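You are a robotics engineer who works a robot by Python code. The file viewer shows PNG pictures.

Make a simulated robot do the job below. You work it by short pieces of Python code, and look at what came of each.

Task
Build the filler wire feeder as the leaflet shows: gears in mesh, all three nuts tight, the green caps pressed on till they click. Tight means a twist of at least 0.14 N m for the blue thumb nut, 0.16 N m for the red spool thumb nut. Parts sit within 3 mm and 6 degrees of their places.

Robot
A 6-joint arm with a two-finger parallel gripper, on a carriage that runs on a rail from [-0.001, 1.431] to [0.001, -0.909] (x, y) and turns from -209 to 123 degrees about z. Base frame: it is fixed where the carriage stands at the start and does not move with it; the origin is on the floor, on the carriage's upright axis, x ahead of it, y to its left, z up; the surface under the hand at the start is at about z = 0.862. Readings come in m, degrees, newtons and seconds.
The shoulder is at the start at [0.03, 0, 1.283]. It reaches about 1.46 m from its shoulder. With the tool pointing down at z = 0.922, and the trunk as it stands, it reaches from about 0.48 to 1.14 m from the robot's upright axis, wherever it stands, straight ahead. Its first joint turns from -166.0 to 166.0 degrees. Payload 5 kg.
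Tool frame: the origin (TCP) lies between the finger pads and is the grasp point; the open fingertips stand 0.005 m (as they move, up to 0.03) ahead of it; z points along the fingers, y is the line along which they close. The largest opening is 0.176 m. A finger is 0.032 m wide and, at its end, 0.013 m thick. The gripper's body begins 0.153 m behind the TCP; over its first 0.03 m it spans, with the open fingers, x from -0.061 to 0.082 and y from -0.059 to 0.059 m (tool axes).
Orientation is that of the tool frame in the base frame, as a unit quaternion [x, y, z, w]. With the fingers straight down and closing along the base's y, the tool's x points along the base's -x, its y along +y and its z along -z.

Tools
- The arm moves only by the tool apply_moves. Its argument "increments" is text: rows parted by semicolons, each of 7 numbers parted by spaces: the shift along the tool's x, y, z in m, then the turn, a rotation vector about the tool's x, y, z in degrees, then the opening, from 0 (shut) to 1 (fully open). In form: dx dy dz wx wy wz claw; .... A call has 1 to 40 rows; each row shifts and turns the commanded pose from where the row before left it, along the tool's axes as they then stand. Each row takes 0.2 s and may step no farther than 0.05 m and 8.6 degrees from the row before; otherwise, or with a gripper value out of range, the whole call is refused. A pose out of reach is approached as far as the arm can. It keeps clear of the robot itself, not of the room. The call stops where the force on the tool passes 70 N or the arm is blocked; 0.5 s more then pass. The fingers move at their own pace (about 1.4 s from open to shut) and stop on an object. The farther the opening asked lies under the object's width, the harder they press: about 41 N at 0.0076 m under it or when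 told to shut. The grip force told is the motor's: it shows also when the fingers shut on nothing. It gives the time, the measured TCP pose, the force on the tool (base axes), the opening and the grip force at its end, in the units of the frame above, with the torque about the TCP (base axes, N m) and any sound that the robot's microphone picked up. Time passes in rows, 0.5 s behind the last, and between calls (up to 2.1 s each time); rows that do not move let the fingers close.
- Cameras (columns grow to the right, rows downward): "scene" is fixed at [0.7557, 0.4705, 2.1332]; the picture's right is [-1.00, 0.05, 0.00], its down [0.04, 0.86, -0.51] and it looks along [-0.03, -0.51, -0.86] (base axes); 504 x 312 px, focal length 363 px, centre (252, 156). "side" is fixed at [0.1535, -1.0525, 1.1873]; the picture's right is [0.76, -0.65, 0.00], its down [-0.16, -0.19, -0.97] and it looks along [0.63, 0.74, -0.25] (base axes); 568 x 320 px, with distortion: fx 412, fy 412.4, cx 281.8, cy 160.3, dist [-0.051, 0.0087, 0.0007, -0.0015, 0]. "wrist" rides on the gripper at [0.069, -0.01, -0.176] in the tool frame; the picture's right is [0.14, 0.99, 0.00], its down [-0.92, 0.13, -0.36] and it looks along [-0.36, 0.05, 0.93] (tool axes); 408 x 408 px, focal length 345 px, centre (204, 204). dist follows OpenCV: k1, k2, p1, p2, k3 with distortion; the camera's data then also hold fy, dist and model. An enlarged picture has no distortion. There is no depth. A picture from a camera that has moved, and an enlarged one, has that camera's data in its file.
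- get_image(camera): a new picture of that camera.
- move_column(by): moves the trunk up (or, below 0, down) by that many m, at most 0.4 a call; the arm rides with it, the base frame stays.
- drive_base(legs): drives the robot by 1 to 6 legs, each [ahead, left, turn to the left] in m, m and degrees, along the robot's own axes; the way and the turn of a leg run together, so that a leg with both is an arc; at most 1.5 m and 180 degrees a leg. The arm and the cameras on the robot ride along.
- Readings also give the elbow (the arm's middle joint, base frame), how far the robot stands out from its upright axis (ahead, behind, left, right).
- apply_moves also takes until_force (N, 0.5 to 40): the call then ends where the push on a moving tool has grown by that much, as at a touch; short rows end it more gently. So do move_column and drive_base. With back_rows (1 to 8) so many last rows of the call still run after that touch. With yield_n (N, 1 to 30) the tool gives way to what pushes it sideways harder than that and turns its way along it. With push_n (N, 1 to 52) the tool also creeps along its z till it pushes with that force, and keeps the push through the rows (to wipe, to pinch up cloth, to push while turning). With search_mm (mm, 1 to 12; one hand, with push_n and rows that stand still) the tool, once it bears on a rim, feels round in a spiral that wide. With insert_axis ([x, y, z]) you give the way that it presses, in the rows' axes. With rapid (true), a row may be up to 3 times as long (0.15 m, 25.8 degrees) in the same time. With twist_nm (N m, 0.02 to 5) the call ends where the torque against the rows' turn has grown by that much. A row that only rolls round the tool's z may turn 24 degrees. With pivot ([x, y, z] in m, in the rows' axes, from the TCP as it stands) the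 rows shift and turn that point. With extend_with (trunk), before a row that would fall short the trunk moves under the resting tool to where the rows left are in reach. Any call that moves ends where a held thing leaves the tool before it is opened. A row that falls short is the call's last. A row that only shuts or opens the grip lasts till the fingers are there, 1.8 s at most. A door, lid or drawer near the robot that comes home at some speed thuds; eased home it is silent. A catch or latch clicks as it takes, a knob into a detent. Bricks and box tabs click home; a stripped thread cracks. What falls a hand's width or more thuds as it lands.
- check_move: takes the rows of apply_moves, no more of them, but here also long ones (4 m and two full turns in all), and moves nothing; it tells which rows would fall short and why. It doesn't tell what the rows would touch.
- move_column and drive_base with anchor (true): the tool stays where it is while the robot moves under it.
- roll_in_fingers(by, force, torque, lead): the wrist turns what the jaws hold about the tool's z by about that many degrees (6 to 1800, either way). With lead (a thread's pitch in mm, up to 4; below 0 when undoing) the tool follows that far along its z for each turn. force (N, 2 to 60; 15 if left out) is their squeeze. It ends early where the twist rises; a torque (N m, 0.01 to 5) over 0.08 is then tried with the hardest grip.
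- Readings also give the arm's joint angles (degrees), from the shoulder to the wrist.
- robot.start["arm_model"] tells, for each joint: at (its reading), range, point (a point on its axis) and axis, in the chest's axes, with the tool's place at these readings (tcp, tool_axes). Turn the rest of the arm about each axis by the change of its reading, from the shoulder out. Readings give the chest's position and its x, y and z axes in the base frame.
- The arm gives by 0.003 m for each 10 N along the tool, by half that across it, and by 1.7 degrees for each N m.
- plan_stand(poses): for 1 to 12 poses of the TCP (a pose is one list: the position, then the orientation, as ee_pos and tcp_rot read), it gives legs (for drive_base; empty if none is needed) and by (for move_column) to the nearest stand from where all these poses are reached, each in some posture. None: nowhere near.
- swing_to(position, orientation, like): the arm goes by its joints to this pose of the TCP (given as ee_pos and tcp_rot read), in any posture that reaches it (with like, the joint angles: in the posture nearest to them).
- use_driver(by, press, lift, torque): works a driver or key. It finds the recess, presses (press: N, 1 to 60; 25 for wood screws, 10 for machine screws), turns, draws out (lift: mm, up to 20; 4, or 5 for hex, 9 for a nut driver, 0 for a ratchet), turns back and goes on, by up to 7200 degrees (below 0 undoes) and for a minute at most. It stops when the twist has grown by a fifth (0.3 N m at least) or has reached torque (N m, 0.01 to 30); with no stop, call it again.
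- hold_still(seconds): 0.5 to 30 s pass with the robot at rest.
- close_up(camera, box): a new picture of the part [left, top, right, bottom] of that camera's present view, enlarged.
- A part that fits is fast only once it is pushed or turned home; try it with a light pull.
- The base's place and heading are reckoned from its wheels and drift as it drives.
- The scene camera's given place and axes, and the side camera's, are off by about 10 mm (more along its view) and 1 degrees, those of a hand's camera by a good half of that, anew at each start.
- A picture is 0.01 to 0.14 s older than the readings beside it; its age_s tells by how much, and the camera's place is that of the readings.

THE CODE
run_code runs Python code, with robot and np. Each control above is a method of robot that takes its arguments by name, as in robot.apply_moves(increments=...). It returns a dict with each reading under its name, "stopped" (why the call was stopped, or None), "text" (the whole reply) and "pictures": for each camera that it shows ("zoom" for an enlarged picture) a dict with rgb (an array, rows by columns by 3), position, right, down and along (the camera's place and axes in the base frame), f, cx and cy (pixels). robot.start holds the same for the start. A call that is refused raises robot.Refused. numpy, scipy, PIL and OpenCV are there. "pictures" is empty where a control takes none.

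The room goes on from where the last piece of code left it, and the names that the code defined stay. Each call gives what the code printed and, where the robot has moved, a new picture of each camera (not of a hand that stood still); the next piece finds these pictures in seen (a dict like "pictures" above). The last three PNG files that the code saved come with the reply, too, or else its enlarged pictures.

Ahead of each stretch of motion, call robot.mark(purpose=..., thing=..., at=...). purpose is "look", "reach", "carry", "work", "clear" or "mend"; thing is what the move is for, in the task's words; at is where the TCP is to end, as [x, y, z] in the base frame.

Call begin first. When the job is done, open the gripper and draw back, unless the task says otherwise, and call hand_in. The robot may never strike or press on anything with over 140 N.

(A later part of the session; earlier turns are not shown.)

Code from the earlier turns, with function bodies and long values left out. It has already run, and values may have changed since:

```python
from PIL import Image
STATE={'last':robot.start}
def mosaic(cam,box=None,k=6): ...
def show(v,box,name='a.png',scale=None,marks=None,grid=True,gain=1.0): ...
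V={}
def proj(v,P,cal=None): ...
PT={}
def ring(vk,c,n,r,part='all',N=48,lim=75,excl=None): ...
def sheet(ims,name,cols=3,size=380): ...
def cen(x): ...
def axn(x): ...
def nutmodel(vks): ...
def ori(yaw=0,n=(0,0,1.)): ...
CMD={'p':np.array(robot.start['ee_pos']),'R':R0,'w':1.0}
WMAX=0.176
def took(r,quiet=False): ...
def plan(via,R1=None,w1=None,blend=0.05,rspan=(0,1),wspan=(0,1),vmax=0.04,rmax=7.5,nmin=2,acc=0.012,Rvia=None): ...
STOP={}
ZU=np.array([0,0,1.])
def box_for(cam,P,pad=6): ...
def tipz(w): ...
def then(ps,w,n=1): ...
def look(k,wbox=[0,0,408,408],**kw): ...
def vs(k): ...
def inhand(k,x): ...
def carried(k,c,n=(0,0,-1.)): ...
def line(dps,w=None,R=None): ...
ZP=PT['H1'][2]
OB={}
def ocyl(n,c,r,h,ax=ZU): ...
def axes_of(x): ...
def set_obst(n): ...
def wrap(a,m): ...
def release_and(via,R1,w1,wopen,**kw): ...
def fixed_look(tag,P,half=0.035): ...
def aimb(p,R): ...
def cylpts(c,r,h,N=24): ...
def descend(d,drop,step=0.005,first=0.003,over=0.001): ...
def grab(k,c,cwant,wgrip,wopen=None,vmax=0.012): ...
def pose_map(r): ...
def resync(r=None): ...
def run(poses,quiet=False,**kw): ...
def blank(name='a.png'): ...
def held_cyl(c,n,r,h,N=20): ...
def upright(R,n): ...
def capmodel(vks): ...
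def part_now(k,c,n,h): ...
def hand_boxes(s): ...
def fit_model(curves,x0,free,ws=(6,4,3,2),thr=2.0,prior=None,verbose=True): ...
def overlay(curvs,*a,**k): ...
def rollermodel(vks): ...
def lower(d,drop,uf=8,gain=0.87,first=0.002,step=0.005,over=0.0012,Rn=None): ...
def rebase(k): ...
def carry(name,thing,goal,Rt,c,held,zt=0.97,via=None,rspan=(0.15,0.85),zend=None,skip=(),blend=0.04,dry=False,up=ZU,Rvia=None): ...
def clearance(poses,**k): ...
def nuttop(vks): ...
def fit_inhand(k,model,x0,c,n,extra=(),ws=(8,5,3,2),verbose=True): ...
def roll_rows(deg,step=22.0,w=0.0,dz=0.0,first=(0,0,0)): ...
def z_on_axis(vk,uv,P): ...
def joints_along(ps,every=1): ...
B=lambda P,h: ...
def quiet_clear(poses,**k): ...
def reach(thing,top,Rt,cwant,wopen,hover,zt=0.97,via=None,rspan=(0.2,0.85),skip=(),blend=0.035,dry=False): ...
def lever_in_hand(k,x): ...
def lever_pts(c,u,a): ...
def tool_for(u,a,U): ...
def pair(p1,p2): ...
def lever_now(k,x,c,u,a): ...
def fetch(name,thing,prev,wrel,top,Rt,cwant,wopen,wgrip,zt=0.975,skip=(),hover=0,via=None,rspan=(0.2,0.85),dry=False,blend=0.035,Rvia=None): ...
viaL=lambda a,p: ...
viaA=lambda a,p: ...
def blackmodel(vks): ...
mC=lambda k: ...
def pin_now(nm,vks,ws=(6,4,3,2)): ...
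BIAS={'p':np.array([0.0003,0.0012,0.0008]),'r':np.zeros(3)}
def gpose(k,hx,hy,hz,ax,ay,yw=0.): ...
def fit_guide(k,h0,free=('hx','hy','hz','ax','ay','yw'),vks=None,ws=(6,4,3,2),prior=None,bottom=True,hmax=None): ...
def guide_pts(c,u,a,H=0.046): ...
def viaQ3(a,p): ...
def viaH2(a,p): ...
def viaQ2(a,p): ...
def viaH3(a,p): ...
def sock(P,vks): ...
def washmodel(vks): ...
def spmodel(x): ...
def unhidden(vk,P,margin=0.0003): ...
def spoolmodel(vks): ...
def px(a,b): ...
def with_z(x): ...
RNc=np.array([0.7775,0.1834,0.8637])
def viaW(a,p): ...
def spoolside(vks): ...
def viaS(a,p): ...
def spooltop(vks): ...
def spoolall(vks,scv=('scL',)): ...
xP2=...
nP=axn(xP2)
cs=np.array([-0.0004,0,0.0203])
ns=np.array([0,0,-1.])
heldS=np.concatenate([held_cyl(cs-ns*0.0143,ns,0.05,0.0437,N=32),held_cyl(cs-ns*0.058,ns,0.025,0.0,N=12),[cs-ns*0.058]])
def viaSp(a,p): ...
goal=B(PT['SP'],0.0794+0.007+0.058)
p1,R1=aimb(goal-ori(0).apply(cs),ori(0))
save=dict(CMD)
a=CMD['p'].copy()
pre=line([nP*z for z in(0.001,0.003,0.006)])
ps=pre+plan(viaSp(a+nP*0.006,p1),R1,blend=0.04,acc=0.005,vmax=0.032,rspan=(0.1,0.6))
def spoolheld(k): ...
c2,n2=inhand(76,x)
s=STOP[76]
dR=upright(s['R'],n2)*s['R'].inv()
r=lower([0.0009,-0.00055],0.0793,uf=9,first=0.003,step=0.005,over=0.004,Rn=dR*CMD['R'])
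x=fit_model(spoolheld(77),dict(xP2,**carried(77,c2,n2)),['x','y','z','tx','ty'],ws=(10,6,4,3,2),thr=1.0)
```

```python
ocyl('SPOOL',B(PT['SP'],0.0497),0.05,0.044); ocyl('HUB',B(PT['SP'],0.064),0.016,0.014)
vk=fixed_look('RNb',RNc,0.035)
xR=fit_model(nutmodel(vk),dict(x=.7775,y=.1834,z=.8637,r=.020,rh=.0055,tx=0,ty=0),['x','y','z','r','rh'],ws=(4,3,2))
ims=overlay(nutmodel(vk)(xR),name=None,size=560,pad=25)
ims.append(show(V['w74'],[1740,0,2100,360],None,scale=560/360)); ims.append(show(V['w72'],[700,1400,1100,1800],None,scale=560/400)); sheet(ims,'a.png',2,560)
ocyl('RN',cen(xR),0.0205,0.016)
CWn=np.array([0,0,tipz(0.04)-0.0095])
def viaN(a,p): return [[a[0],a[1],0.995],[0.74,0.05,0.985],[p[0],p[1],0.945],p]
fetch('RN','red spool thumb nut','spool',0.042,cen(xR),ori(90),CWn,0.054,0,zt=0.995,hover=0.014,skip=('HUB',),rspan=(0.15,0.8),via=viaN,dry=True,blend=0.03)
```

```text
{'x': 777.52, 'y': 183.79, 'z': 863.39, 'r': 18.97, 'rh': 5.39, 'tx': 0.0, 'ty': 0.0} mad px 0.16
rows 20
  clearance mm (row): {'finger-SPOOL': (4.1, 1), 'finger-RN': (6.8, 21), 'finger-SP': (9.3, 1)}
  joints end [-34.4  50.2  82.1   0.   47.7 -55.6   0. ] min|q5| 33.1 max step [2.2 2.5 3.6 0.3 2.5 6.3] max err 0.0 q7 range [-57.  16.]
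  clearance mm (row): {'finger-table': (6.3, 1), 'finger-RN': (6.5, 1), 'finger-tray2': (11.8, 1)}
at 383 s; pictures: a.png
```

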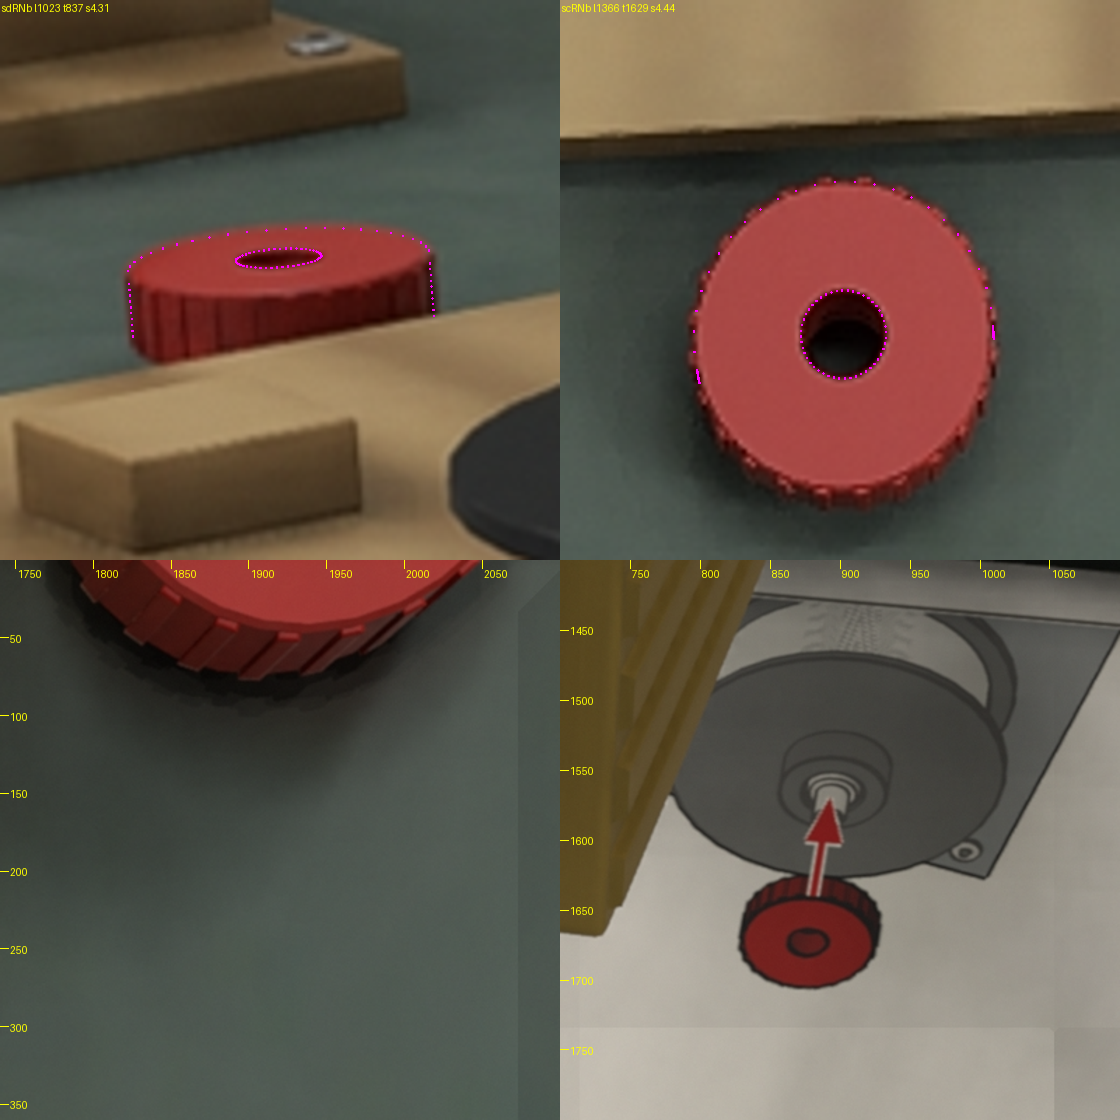

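```python
r=fetch('RN','red spool thumb nut','spool',0.042,cen(xR),ori(90),CWn,0.054,0,zt=0.995,hover=0.014,skip=('HUB',),rspan=(0.15,0.8),via=viaN,blend=0.03)
look(78)
x=fit_model(nuttop(['w78']),dict(xR,rt=0.0183),['x','y','rh','rt'],ws=(20,12,6,3,2)); overlay(nuttop(vs(78))(x),pad=40); cn,nn=inhand(78,x)
```

```text
rows 20
  clearance mm (row): {'finger-SPOOL': (4.1, 1), 'finger-RN': (6.8, 21), 'finger-SP': (9.3, 1)}
  joints end [-34.4  50.2  82.1   0.   47.7 -55.6   0. ] min|q5| 33.1 max step [2.2 2.5 3.6 0.3 2.5 6.3] max err 0.0 q7 range [-57.  16.]
  clearance mm (row): {'finger-table': (6.3, 1), 'finger-RN': (6.5, 1), 'finger-tray2': (11.8, 1)}
stopped: None | time_s: 388.2 | ee_pos: [0.7768, 0.1845, 0.8979] | tcp_rot: [-0.707, 0.707, -0.001, -0.001] | force: [-1.0, 0.2, 0.8] | wrist_torque: [-0.02, 0.01, -0.03] | width: 0.0529 | grasp_force: 0.1 | joint angles: [-34.5, 50.2, 0.0, 82.3, -0.1, 47.6, -55.4] | chest [0.0, -0.3276, 1.1331]
   >> joints allow a turn about the tool's z of: [220.0, -110.0]
   meas-cmd mm [-0.54 -0.46 -0.09] deg [-0.16  0.    0.  ]
stop 78 marks [] bad [] tool feats 8 rms 0.65
  true-read [-1.06 -0.47 -1.56] [0.01 0.02 0.01] true-cmd [-2.48 -0.06 -1.67] [-0.15  0.02  0.01] w 0.0529 2half,tip,ym [53.59 31.14  0.07]
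{'x': 777.51, 'y': 183.29, 'z': 863.39, 'r': 18.97, 'rh': 5.38, 'tx': 0.0, 'ty': 0.0, 'rt': 18.94} mad px 0.16
  in hand: centre mm [ 0.65 -1.79 32.96] axis off deg [0.15 0.02]
at 388 s; pictures: scene, wrist, side, a.png
```

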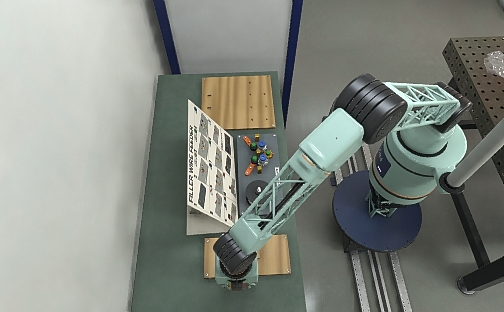

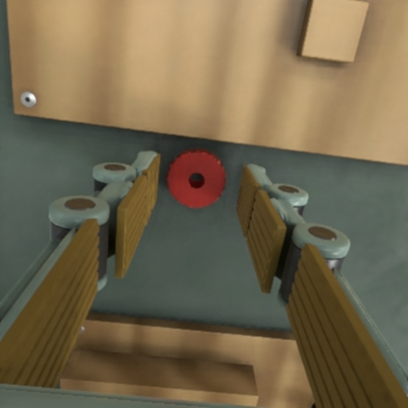

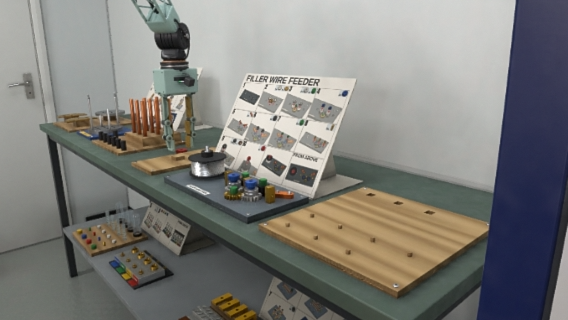

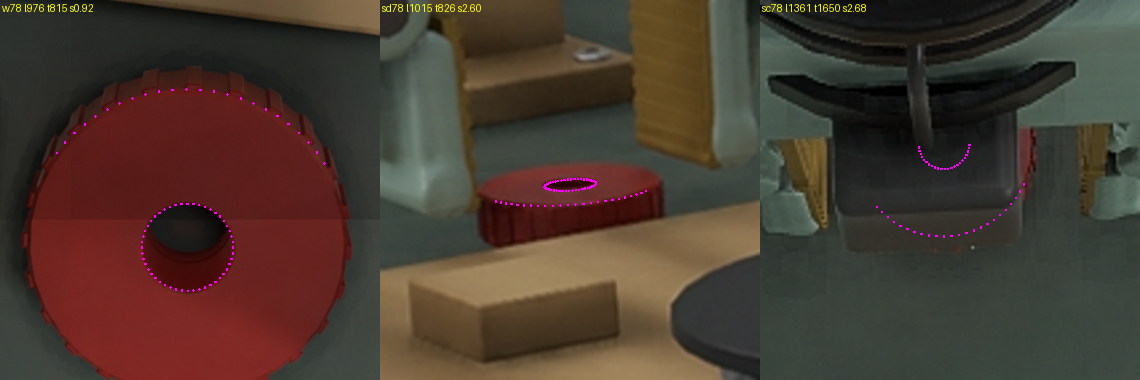

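```python
xR=x
d=STOP[78]['R'].apply(cn-CWn); d[:2]*=0.9
ps=plan([CMD['p']+d],None,0.046/WMAX,vmax=0.012,acc=0.007); pg=then(then(ps,ps[-1][2]),0)
clearance(ps,skip=('RN',))
robot.mark(purpose='reach',thing='red spool thumb nut',at=[float(v) for v in ps[-1][0]])
r=run(pg)
look(79)
x=fit_model(nuttop(['w79']),xR,['x','y'],ws=(12,6,3,2)); overlay(nuttop(vs(79))(x),pad=50); cn,nn=inhand(79,x)
```

```text
clearance mm (row): {'finger-table': (8.0, 3), 'finger-tray2': (11.5, 3)}
stopped: None | time_s: 389.5 | ee_pos: [0.778, 0.1827, 0.8854] | tcp_rot: [-0.707, 0.707, -0.001, -0.001] | force: [-0.3, -0.8, 0.1] | wrist_torque: [0.0, -0.01, 0.0] | width: 0.0375 | grasp_force: 40.4 | joint angles: [-34.3, 50.9, 0.0, 82.3, -0.1, 46.8, -55.6] | chest [0.0001, -0.3276, 1.1331]
   >> mean force: [0.19, -0.09, 0.23] / joints allow a turn about the tool's z of: [220.0, -110.0]
   meas-cmd mm [-0.94 -1.65 -1.06] deg [-0.16  0.    0.  ]
stop 79 marks [] bad [] tool feats 8 rms 0.32
  true-read [-0.01 -0.37 -0.03] [0.02 0.   0.01] true-cmd [-1.83 -1.15 -1.11] [-0.15  0.    0.01] w 0.0375 2half,tip,ym [36.87 30.91  0.14]
{'x': 777.93, 'y': 182.77, 'z': 863.39, 'r': 18.97, 'rh': 5.38, 'tx': 0.0, 'ty': 0.0, 'rt': 18.94} mad px 0.26
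  in hand: centre mm [-0.5   0.05 21.98] axis off deg [0.15 0.  ]
at 390 s; pictures: scene, wrist, side, a.png
```

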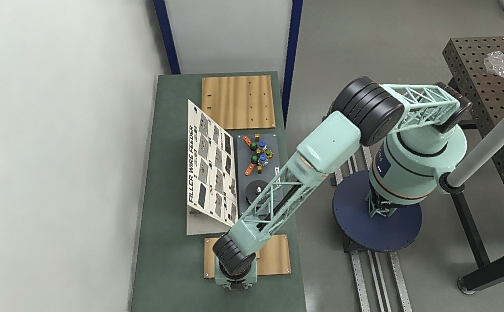

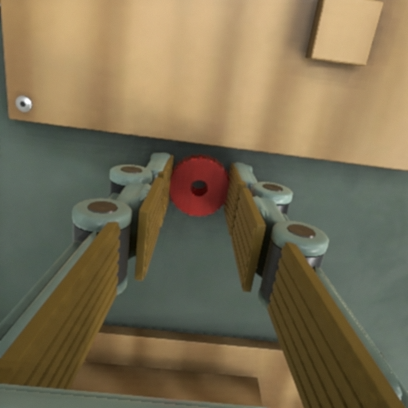

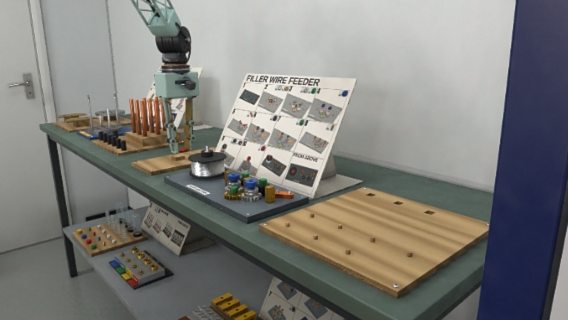

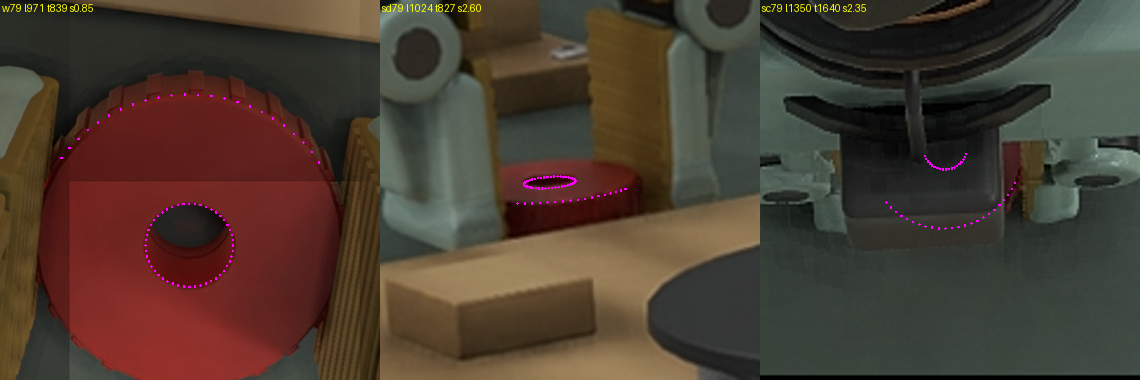

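```python
nn=np.array([0,0,-1.]); BIAS['p']=np.array([-0.001,0.0,-0.0005])
r=carry('RN','red spool thumb nut',B(PT['SP'],0.0794+0.005+0.016),ori(160),cn,held_cyl(cn,nn,0.019,0.016),via=lambda a,p:[[a[0],a[1],0.95],[0.72,0.0,1.005],[p[0],p[1],1.005],p],rspan=(0.2,0.8),zend=ZP+0.102,blend=0.03)
look(80)
x=fit_model(nuttop(['w80','sd80']),dict(xR,**carried(80,cn,nn)),['x','y','z','tx','ty'],ws=(6,3,2)); c2,n2=inhand(80,x)
overlay(nuttop(vs(80))(x)+[ring(vk,PT['SP'],ZU,0.0042) for vk in vs(80)]+[ring(vk,B(PT['SP'],0.064),ZU,0.016) for vk in vs(80)],size=560,cols=2,gain=1.3)
print('rel spindle tip',np.round((cen(x)-PT['SP'])*1000,2), np.round((part_now(80,cn,nn,0.016)-PT['SP'])*1000,2))
```

```text
rows 20
  clearance mm (row): {'held-table': (1.4, 1), 'finger-table': (8.5, 1), 'held-tray2': (9.0, 1), 'held-SP': (11.4, 20), 'finger-tray2': (11.5, 1)}
  joints end [ -16.3   30.7  112.4   -0.    36.9 -143.6    0. ] min|q5| 36.9 max step [2.3 2.5 4.1 0.1 1.7 8.8] max err 0.0 q7 range [-144.  -56.]
stopped: None | time_s: 393.9 | ee_pos: [0.6912, -0.1338, 0.9865] | tcp_rot: [0.985, -0.173, 0.0, 0.004] | force: [-0.5, -0.1, -0.4] | wrist_torque: [-0.04, -0.02, 0.04] | width: 0.0375 | grasp_force: 40.5 | joint angles: [-16.5, 30.8, 0.0, 112.2, -0.5, 37.1, -143.2] | chest [0.0, -0.3275, 1.1331]
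   >> joints allow a turn about the tool's z of: [310.0, -30.0]
   meas-cmd mm [ 0.74 -1.12  0.14] deg [-0.45  0.08  0.08]
stop 80 marks ['P3', 'P4', 'SL'] bad [] tool feats 10 rms 0.44
  true-read [-0.05  0.25 -0.3 ] [0.11 0.05 0.08] true-cmd [-0.19  0.   -0.18] [-0.34  0.13  0.16] w 0.0375 2half,tip,ym [36.73 31.   -0.06]
{'x': 691.56, 'y': -133.82, 'z': 967.72, 'r': 18.97, 'rh': 5.38, 'tx': 3.75, 'ty': -1.75, 'rt': 18.94} mad px 0.32
  in hand: centre mm [ 0.47 -0.   18.48] axis off deg [4.11 0.74]
rel spindle tip [ 1.71 -0.39 24.81] [ 0.73 -0.23  5.31]
at 394 s; pictures: scene, wrist, side, a.png
```

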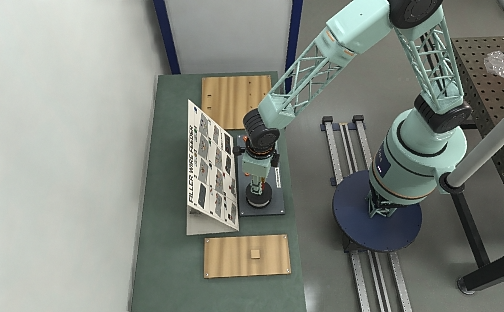

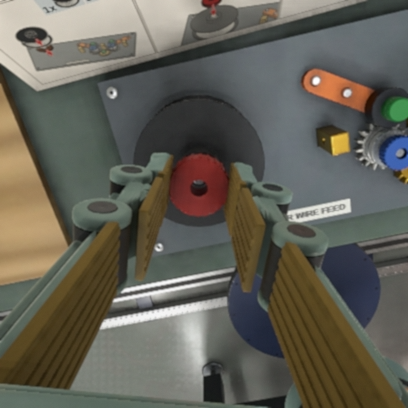

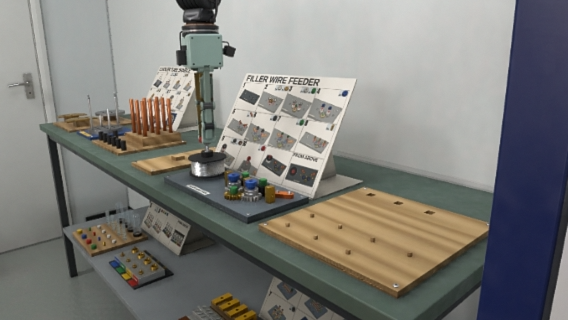

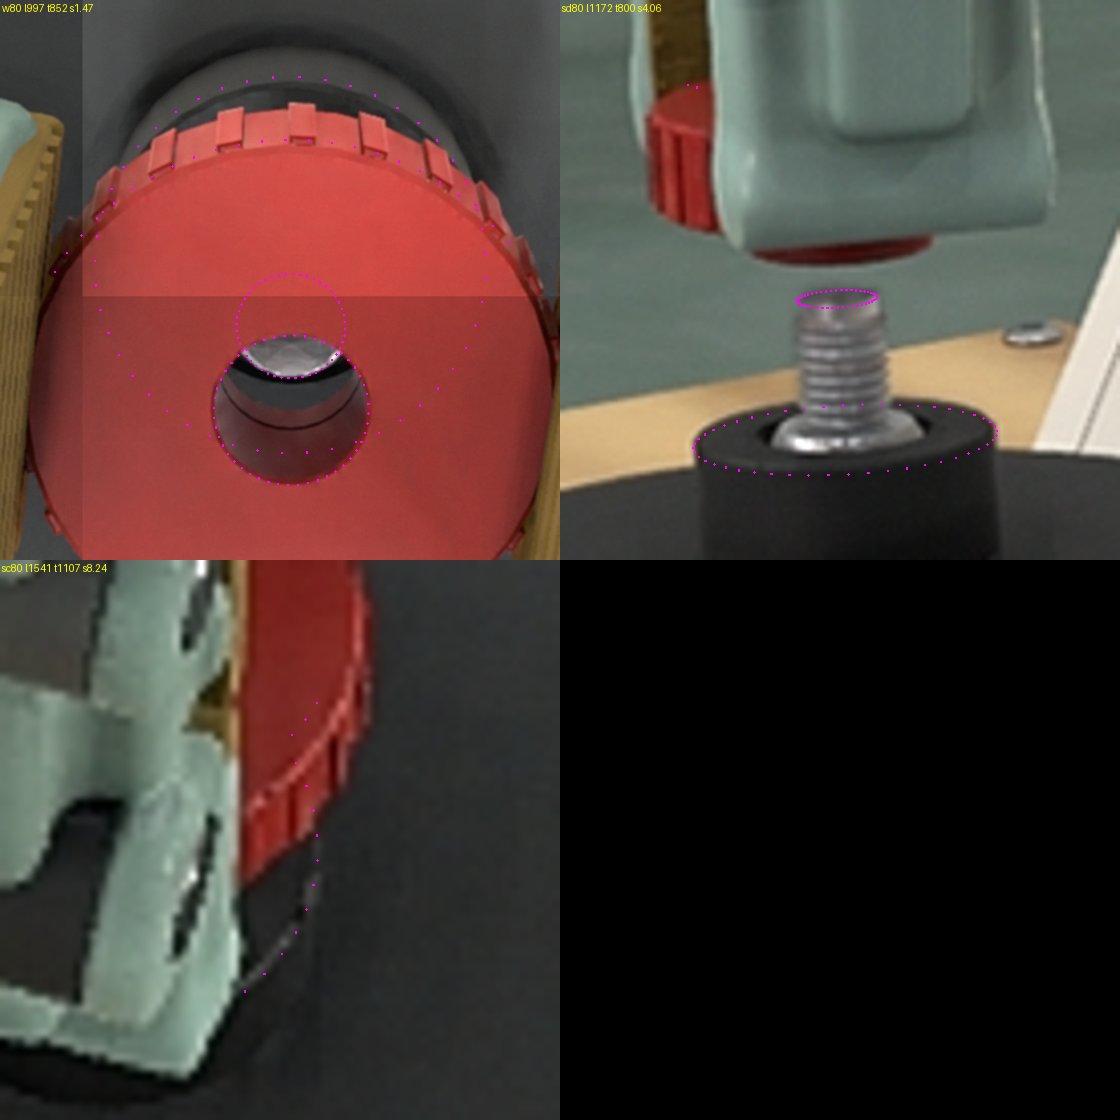

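```python
x,c2=fit_inhand(80,nuttop(['w80']),xR,cn,nn,ws=(5,3,2))
s=STOP[80]; dR=upright(s['R'],nn)*s['R'].inv(); print(np.degrees(dR.as_rotvec()))
Rn_true=dR*s['R']; dd=PT['SP']-(s['p']+Rn_true.apply(c2)); print(dd)
robot.mark(purpose='carry',thing='red spool thumb nut',at=[0.6903,-0.1336,ZP+0.11])
r=lower(dd[:2],0.0053+0.014,uf=5,first=0.002,step=0.003,over=0.0,Rn=dR*CMD['R'])
look(81)
x,c3=fit_inhand(81,nuttop(['w81']),xR,c2,nn,ws=(5,3,2))
overlay(nuttop(vs(81))(x)+[ring(vk,PT['SP'],ZU,0.0042) for vk in vs(81)]+[ring(vk,B(PT['SP'],0.064),ZU,0.016) for vk in vs(81)],size=560,cols=2,gain=1.3)
print('bottom rel spindle tip',np.round((part_now(81,c3,nn,0.016)-PT['SP'])*1000,2))
```

```text
stop 80 in hand [-0.53  0.07 21.98] {}
[ 0.3436 -0.1309  0.    ]
[-0.0008  0.     -0.0213]
  clearance mm (row): {}
stopped: stopped in row 7: the force on the tool changed by as much as was asked; the commanded pose now lies on the row's line, as far along as the tool got | time_s: 395.8 | ee_pos: [0.6891, -0.1326, 0.9715] | tcp_rot: [0.985, -0.173, 0.004, -0.001] | force: [0.2, 0.7, -0.1] | wrist_torque: [0.0, 0.03, 0.01] | width: 0.0375 | grasp_force: 40.7 | joint angles: [-16.4, 31.5, 0.0, 113.3, -0.2, 34.8, -143.6] | chest [0.0001, -0.3276, 1.1331]
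   >> joints allow a turn about the tool's z of: [310.0, -30.0] / stopped in row 7: the force on the tool changed by as much as was asked; the commanded pose now lies on the row's line, as far along as the tool got
   meas-cmd mm [-0.68  0.07  0.  ] deg [-0.31 -0.34  0.08]
stop 81 marks ['P3', 'P4'] bad [] tool feats 10 rms 0.31
  true-read [ 0.78 -0.95  0.51] [-0.04  0.06  0.09] true-cmd [-0.78 -0.    0.48] [-0.35 -0.28  0.17] w 0.0375 2half,tip,ym [36.5  30.99  0.06]
  stop 81 in hand [-0.55 -0.08 21.98] {}
bottom rel spindle tip [-0.19  0.15 -8.89]
at 396 s; pictures: scene, wrist, side, a.png
```

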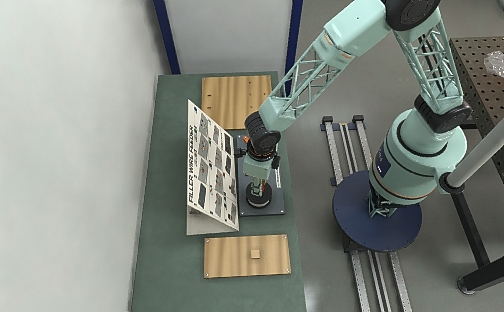

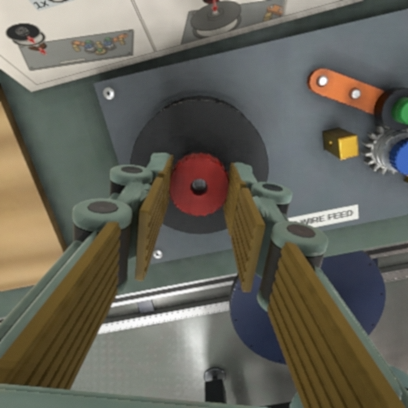

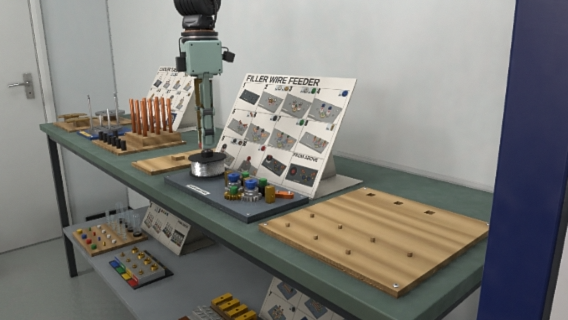

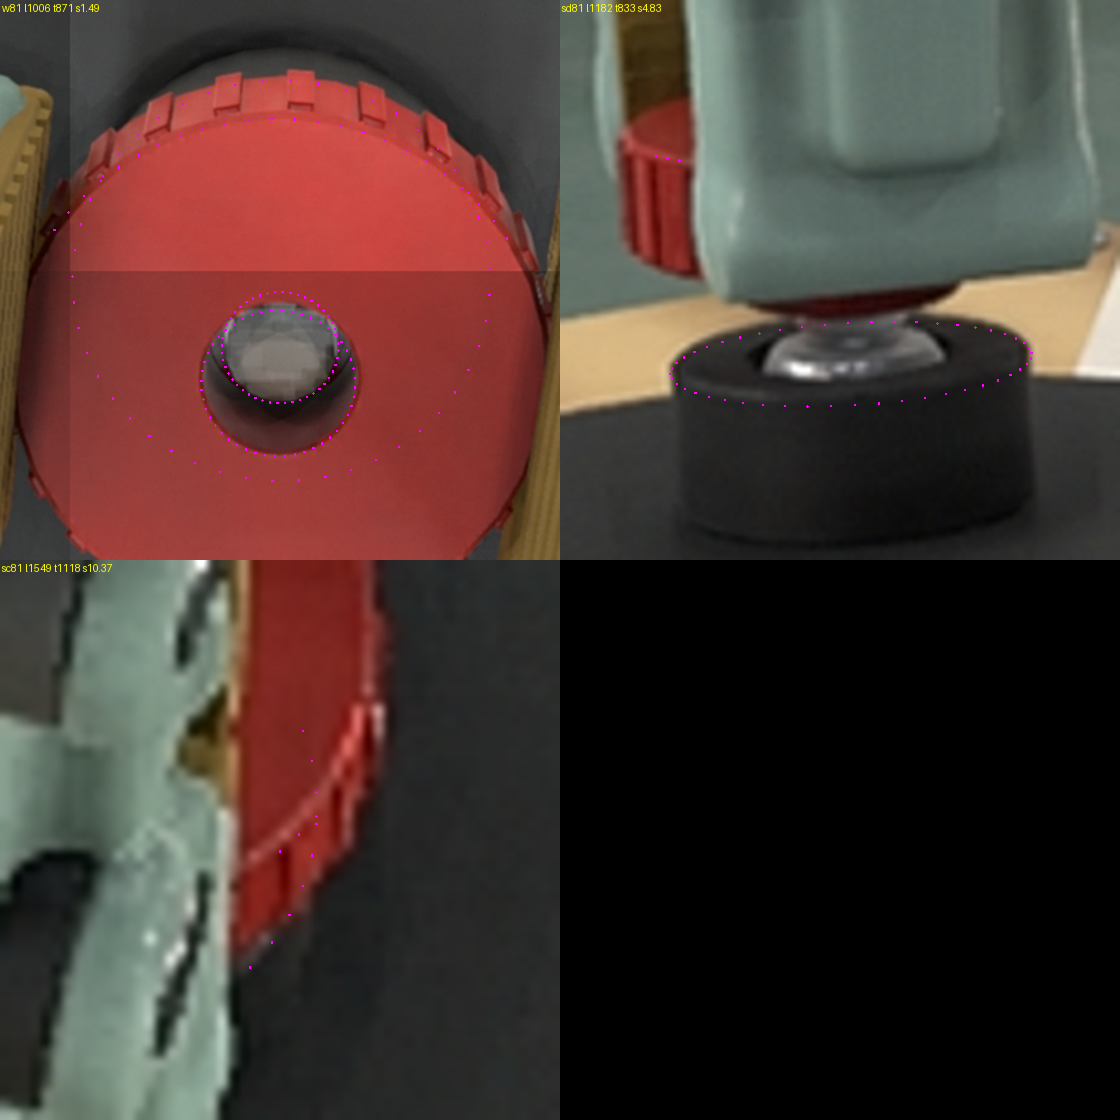

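```python
s=STOP[81]; d=PT['SP']-(s['p']+s['R'].apply([0,0,0.03])); d[2]=0; print(d)
d*=0.8
robot.mark(purpose='work',thing='red spool thumb nut',at=[0.6898,-0.1334,ZP+0.103])
ps=line([d])+roll_rows(300,first=d); joints_along(ps); clearance(ps,skip=('SP','HUB'))
z0=STATE['last']['ee_pos'][2]
r=run(ps,push_n=5,twist_nm=0.1); print(r['text'])
look(82)
print('bottom rel spindle tip',np.round((part_now(82,c3,nn,0.016)-PT['SP'])*1000,2))
overlay([ring(vk,B(PT['SP'],0.064),ZU,0.016) for vk in vs(82)]+[ring(vk,part_now(82,c3,nn,0),ZU,0.019) for vk in vs(82)],size=400,gain=1.3,pad=30)
```

```text
[-0.0002  0.0001  0.    ]
  joints end [-16.2  31.6 113.1   0.5  35.  155.8   0. ] min|q5| 34.8 max step [ 0.2  0.1  0.2  0.7  0.2 21.4] max err 0.0 q7 range [-144.  156.]
  clearance mm (row): {}
stopped: None | time_s: 401.3 | ee_pos: [0.6897, -0.1333, 0.9713] | tcp_rot: [0.94, 0.342, 0.005, 0.001] | force: [1.6, 0.7, 2.8] | wrist_torque: [0.06, -0.03, 0.05] | width: 0.0367 | grasp_force: 40.6 | joint angles: [-16.4, 31.5, 0.0, 113.5, -0.2, 34.4, 156.6] | chest [0.0001, -0.3276, 1.1331]
   >> joints allow a turn about the tool's z of: [10.0, -330.0]
   meas-cmd mm [0. 0. 0.] deg [0. 0. 0.]
time_s: 401.3
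ee_pos: [0.6897, -0.1333, 0.9713]
tcp_rot: [0.94, 0.342, 0.005, 0.001]
force: [1.6, 0.7, 2.8]
wrist_torque: [0.06, -0.03, 0.05]
width: 0.0367
grasp_force: 40.6
joint angles: [-16.4, 31.5, 0.0, 113.5, -0.2, 34.4, 156.6]
elbow: [0.3893, -0.2187, 1.665]
joints allow a turn about the tool's z of: [10.0, -330.0]
trunk travel left (down, up): [-0.1, 0.25]
robot x, y, heading: [-0.001, -0.3303, 0.0]
stands out: [0.757, 0.247, 1.988, 0.812]
chest position: [0.0001, -0.3276, 1.1331]
chest axes: [[1.0, -0.0002, -0.0001], [0.0002, 1.0, 0.0], [0.0001, 0.0, 1.0]]
stop 82 marks ['P3', 'P4', 'A1'] bad [] tool feats 14 rms 1.14
  true-read [-0.19 -0.15 -0.79] [-0.11 -0.1   0.14] true-cmd [-1.06  0.72 -0.81] [-0.11 -0.1   0.14] w 0.0367 2half,tip,ym [36.49 31.08  0.18]
bottom rel spindle tip [ -0.36  -0.33 -10.38]
at 401 s; pictures: scene, wrist, side, a.png
```

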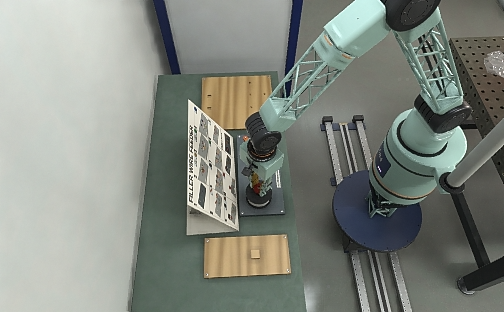

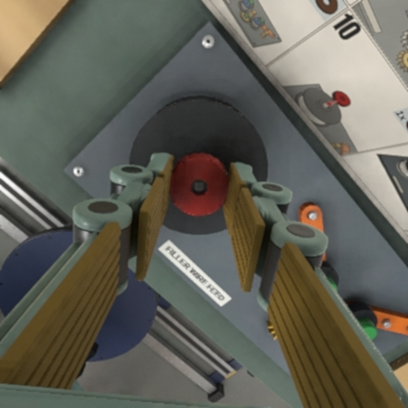

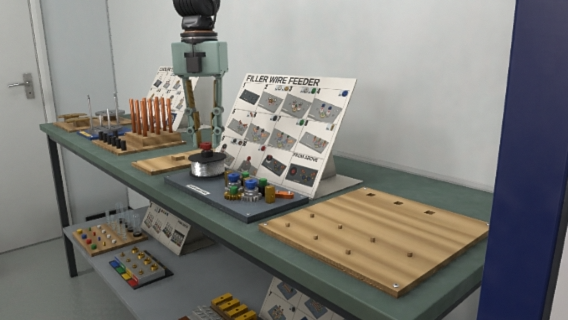

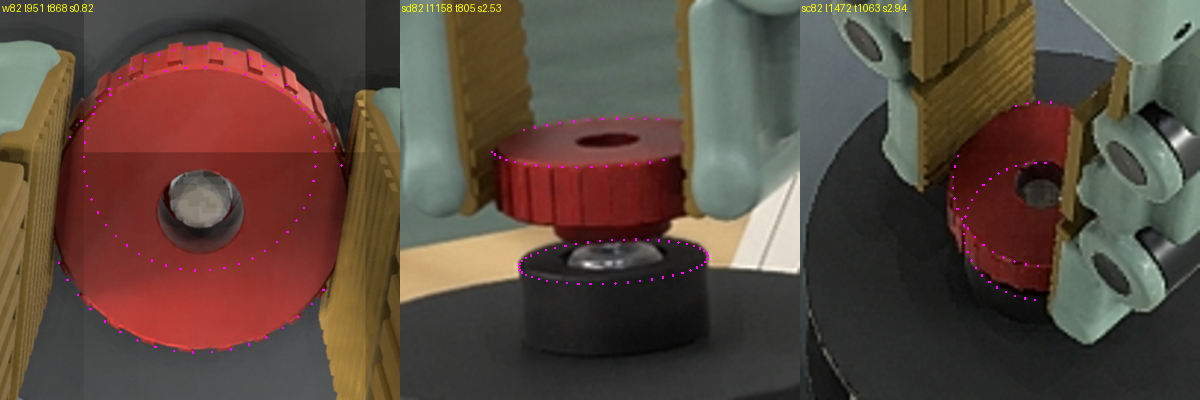

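```python
robot.mark(purpose='work',thing='red spool thumb nut',at=[0.6898,-0.1334,ZP+0.103])
r=robot.roll_in_fingers(by=1500,force=15,torque=0.23,lead=1.5); took(r); resync(); CMD['w']=r['width']/WMAX; print(r['text'])
look(83)
x=fit_model(nuttop(['w83','sd83']),dict(xR,x=PT['SP'][0],y=PT['SP'][1],z=ZP+0.081,tx=0,ty=0),['x','y','z'],ws=(8,5,3,2)); print('top over plate',(x['z']-ZP)*1000)
overlay(nuttop(vs(83))(x)+[ring(vk,B(PT['SP'],0.064),ZU,0.016) for vk in vs(83)],size=400,gain=1.3,pad=30)
```

```text
stopped: the twist at the wrist rose to the torque asked for | time_s: 463.3 | ee_pos: [0.6902, -0.132, 0.9677] | tcp_rot: [-0.414, 0.91, 0.001, 0.008] | force: [-0.2, -0.1, -0.4] | wrist_torque: [-0.02, 0.02, -0.01] | width: 0.055 | grasp_force: 0.2 | joint angles: [-16.2, 31.7, 0.0, 113.8, 0.6, 33.6, -33.3] | chest [0.0001, -0.3276, 1.1331]
   >> mean force: [-0.19, 0.06, 0.19] / fingers rolled: 767.0 / strokes: 7
time_s: 463.3
ee_pos: [0.6902, -0.132, 0.9677]
tcp_rot: [-0.414, 0.91, 0.001, 0.008]
force: [-0.2, -0.1, -0.4]
mean force: [-0.19, 0.06, 0.19]
wrist_torque: [-0.02, 0.02, -0.01]
width: 0.055
grasp_force: 0.2
joint angles: [-16.2, 31.7, 0.0, 113.8, 0.6, 33.6, -33.3]
elbow: [0.394, -0.219, 1.6635]
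trunk travel left (down, up): [-0.1, 0.25]
robot x, y, heading: [-0.001, -0.3303, 0.0]
stands out: [0.759, 0.247, 1.988, 0.812]
chest position: [0.0001, -0.3276, 1.1331]
chest axes: [[1.0, -0.0001, 0.0], [0.0001, 1.0, 0.0], [0.0, 0.0, 1.0]]
fingers rolled: 767.0
strokes: 7
stopped: the twist at the wrist rose to the torque asked for
stop 83 marks ['P3', 'P4', 'U1', 'SP', 'B1', 'B2'] bad [] tool feats 10 rms 0.61
  true-read [-0.09 -1.23 -0.36] [0.1  0.02 0.09] true-cmd [-0.96 -0.36 -0.39] [0.1  0.02 0.09] w 0.055 2half,tip,ym [55.68 31.21 -0.  ]
{'x': 689.87, 'y': -133.64, 'z': 945.5, 'r': 18.97, 'rh': 5.38, 'tx': 0.0, 'ty': 0.0, 'rt': 18.94} mad px 0.16
top over plate 81.9979066403388
at 463 s; pictures: scene, wrist, side, a.png
```

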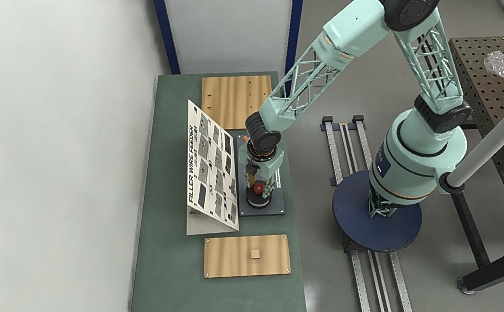

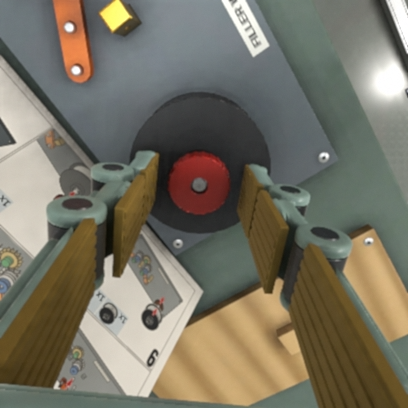

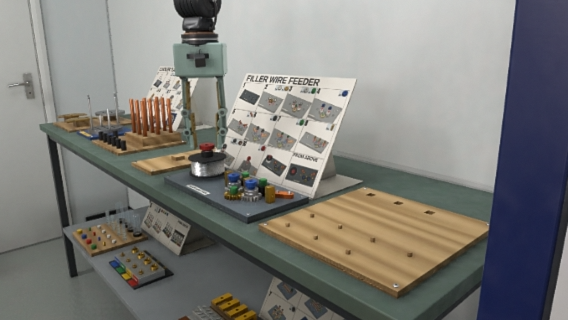

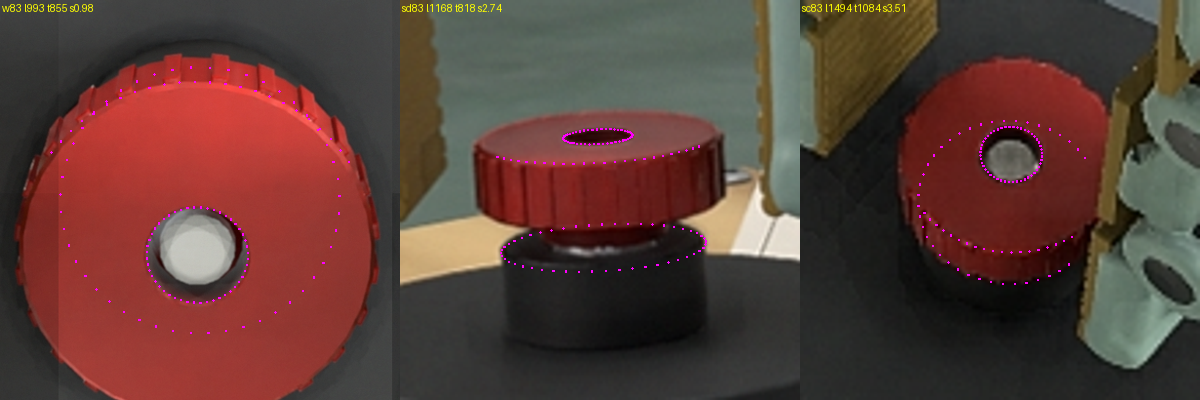

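```python
uv=proj('sd83',B(PT['SP'],0.068)); box=[uv[0]-55,uv[1]-45,uv[0]+55,uv[1]+45]
ims=[show(V[k],box,None,scale=5.4,gain=1.7) for k in('sd80','sd82','sd83','sd0')]
W=Image.new('RGB',(1200,980))
for i,im in enumerate(ims): W.paste(im,((i%2)*600,(i//2)*490))
W.save('a.png')
for h in(0.064,0.065,0.066): print(h,proj('sd83',B(PT['SP'],h)),proj('sd83',B(PT['SP'],h)+np.array([-.5,-.86,0])*0.007),proj('sd83',B(PT['SP'],h)+np.array([-.5,-.86,0])*0.0095))
```

```text
0.064 [1242.4004  908.2931] [1242.663   912.0164] [1242.7576  913.3573]
0.065 [1242.2618  906.0544] [1242.5236  909.7647] [1242.6179  911.101 ]
0.066 [1242.1231  903.8146] [1242.3842  907.5119] [1242.4782  908.8435]
at 463 s; pictures: a.png
```

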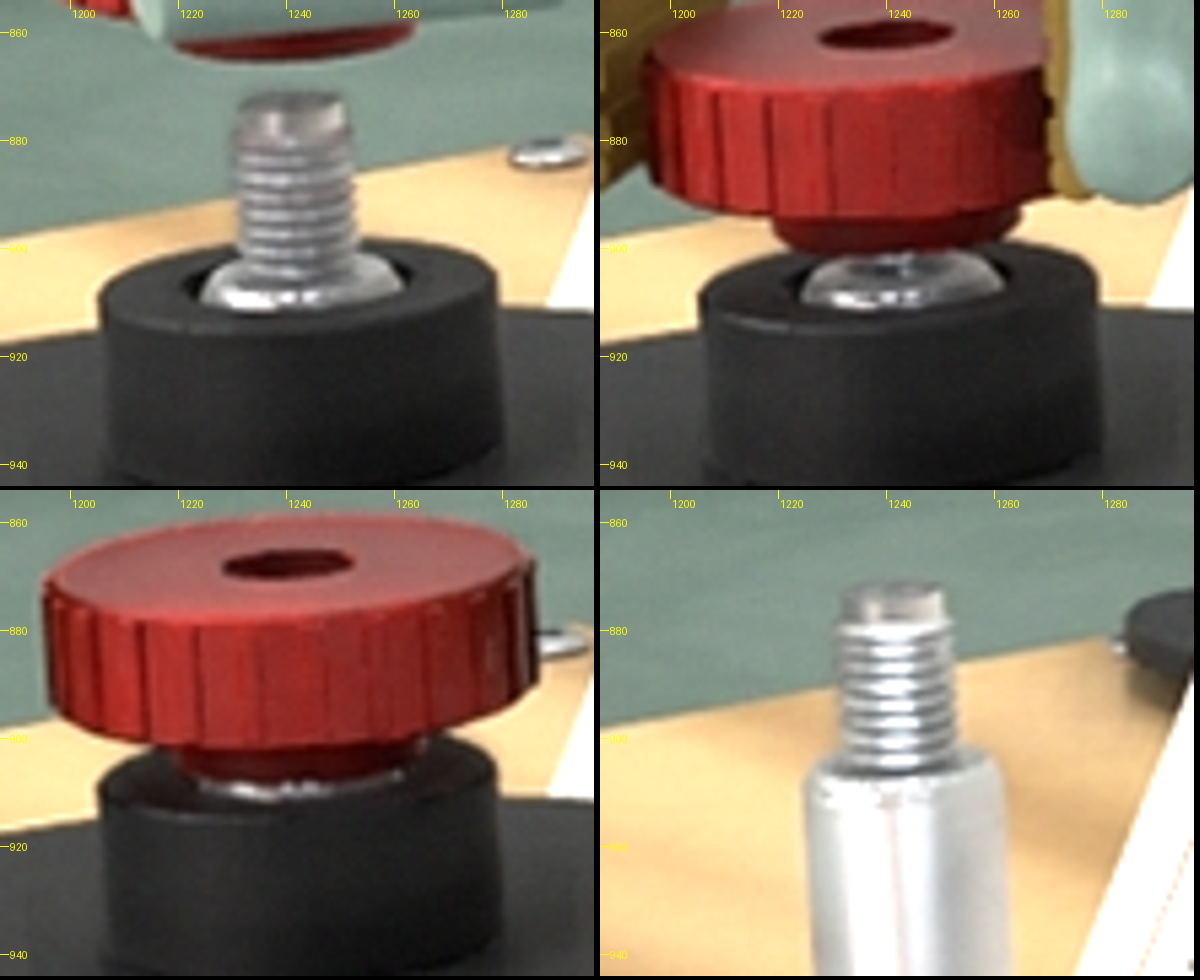

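```python
ocyl('RN',B(PT['SP'],0.082),0.0195,0.016)
a=CMD['p'].copy(); end=np.array([0.59,-0.14,1.09])
ps=plan([[a[0],a[1],1.03],end],None,0.09/WMAX,blend=0.03,wspan=(0.3,0.9),acc=0.008); clearance(ps); joints_along(ps)
robot.mark(purpose='clear',thing='red spool thumb nut',at=end.tolist())
r=run(ps)
look(84)
P=np.array([[x_,y_,z_] for x_ in(0.60,0.78) for y_ in(-0.46,-0.06) for z_ in(ZP,ZP+0.09)])
V['scF']=mosaic('scene',box_for('scene',P,2)); V['sdF']=mosaic('side',box_for('side',P,2))
for k,nm in(('scF','a.png'),('sdF','b.png')):
    uv=proj(k,P); show(V[k],[*uv.min(0),*uv.max(0)],nm,grid=False,gain=1.25)
show(V['w84'],[0,0,2448,2448],'c.png',grid=False)
```

```text
clearance mm (row): {'finger-RN': (7.3, 1)}
  joints end [-18.4  17.2 120.4   0.3  41.4 -30.7   0. ] min|q5| 33.6 max step [0.7 3.3 3.  0.2 2.7 0.7] max err 0.0 q7 range [-33. -31.]
stopped: None | time_s: 465.7 | ee_pos: [0.5891, -0.14, 1.0897] | tcp_rot: [-0.415, 0.91, 0.001, 0.009] | force: [0.4, -0.2, -0.2] | wrist_torque: [0.04, -0.01, 0.0] | width: 0.0894 | grasp_force: 0.1 | joint angles: [-18.4, 17.1, 0.0, 120.7, 0.4, 41.1, -30.9] | chest [-0.0001, -0.3276, 1.1331]
   >> joints allow a turn about the tool's z of: [200.0, -140.0]
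   meas-cmd mm [-0.02 -0.87 -0.27] deg [ 0.05 -0.1   0.1 ]
stop 84 marks ['P3', 'P4', 'U1', 'U2', 'SL', 'B1', 'B2'] bad [] tool feats 8 rms 0.56
  true-read [-0.63 -0.15 -0.26] [ 0.08 -0.08  0.  ] true-cmd [-1.53 -0.15 -0.56] [ 0.12 -0.18  0.11] w 0.0894 2half,tip,ym [90.83 28.97  0.07]
at 466 s; pictures: scene, wrist, side, a.png, b.png, c.png
```

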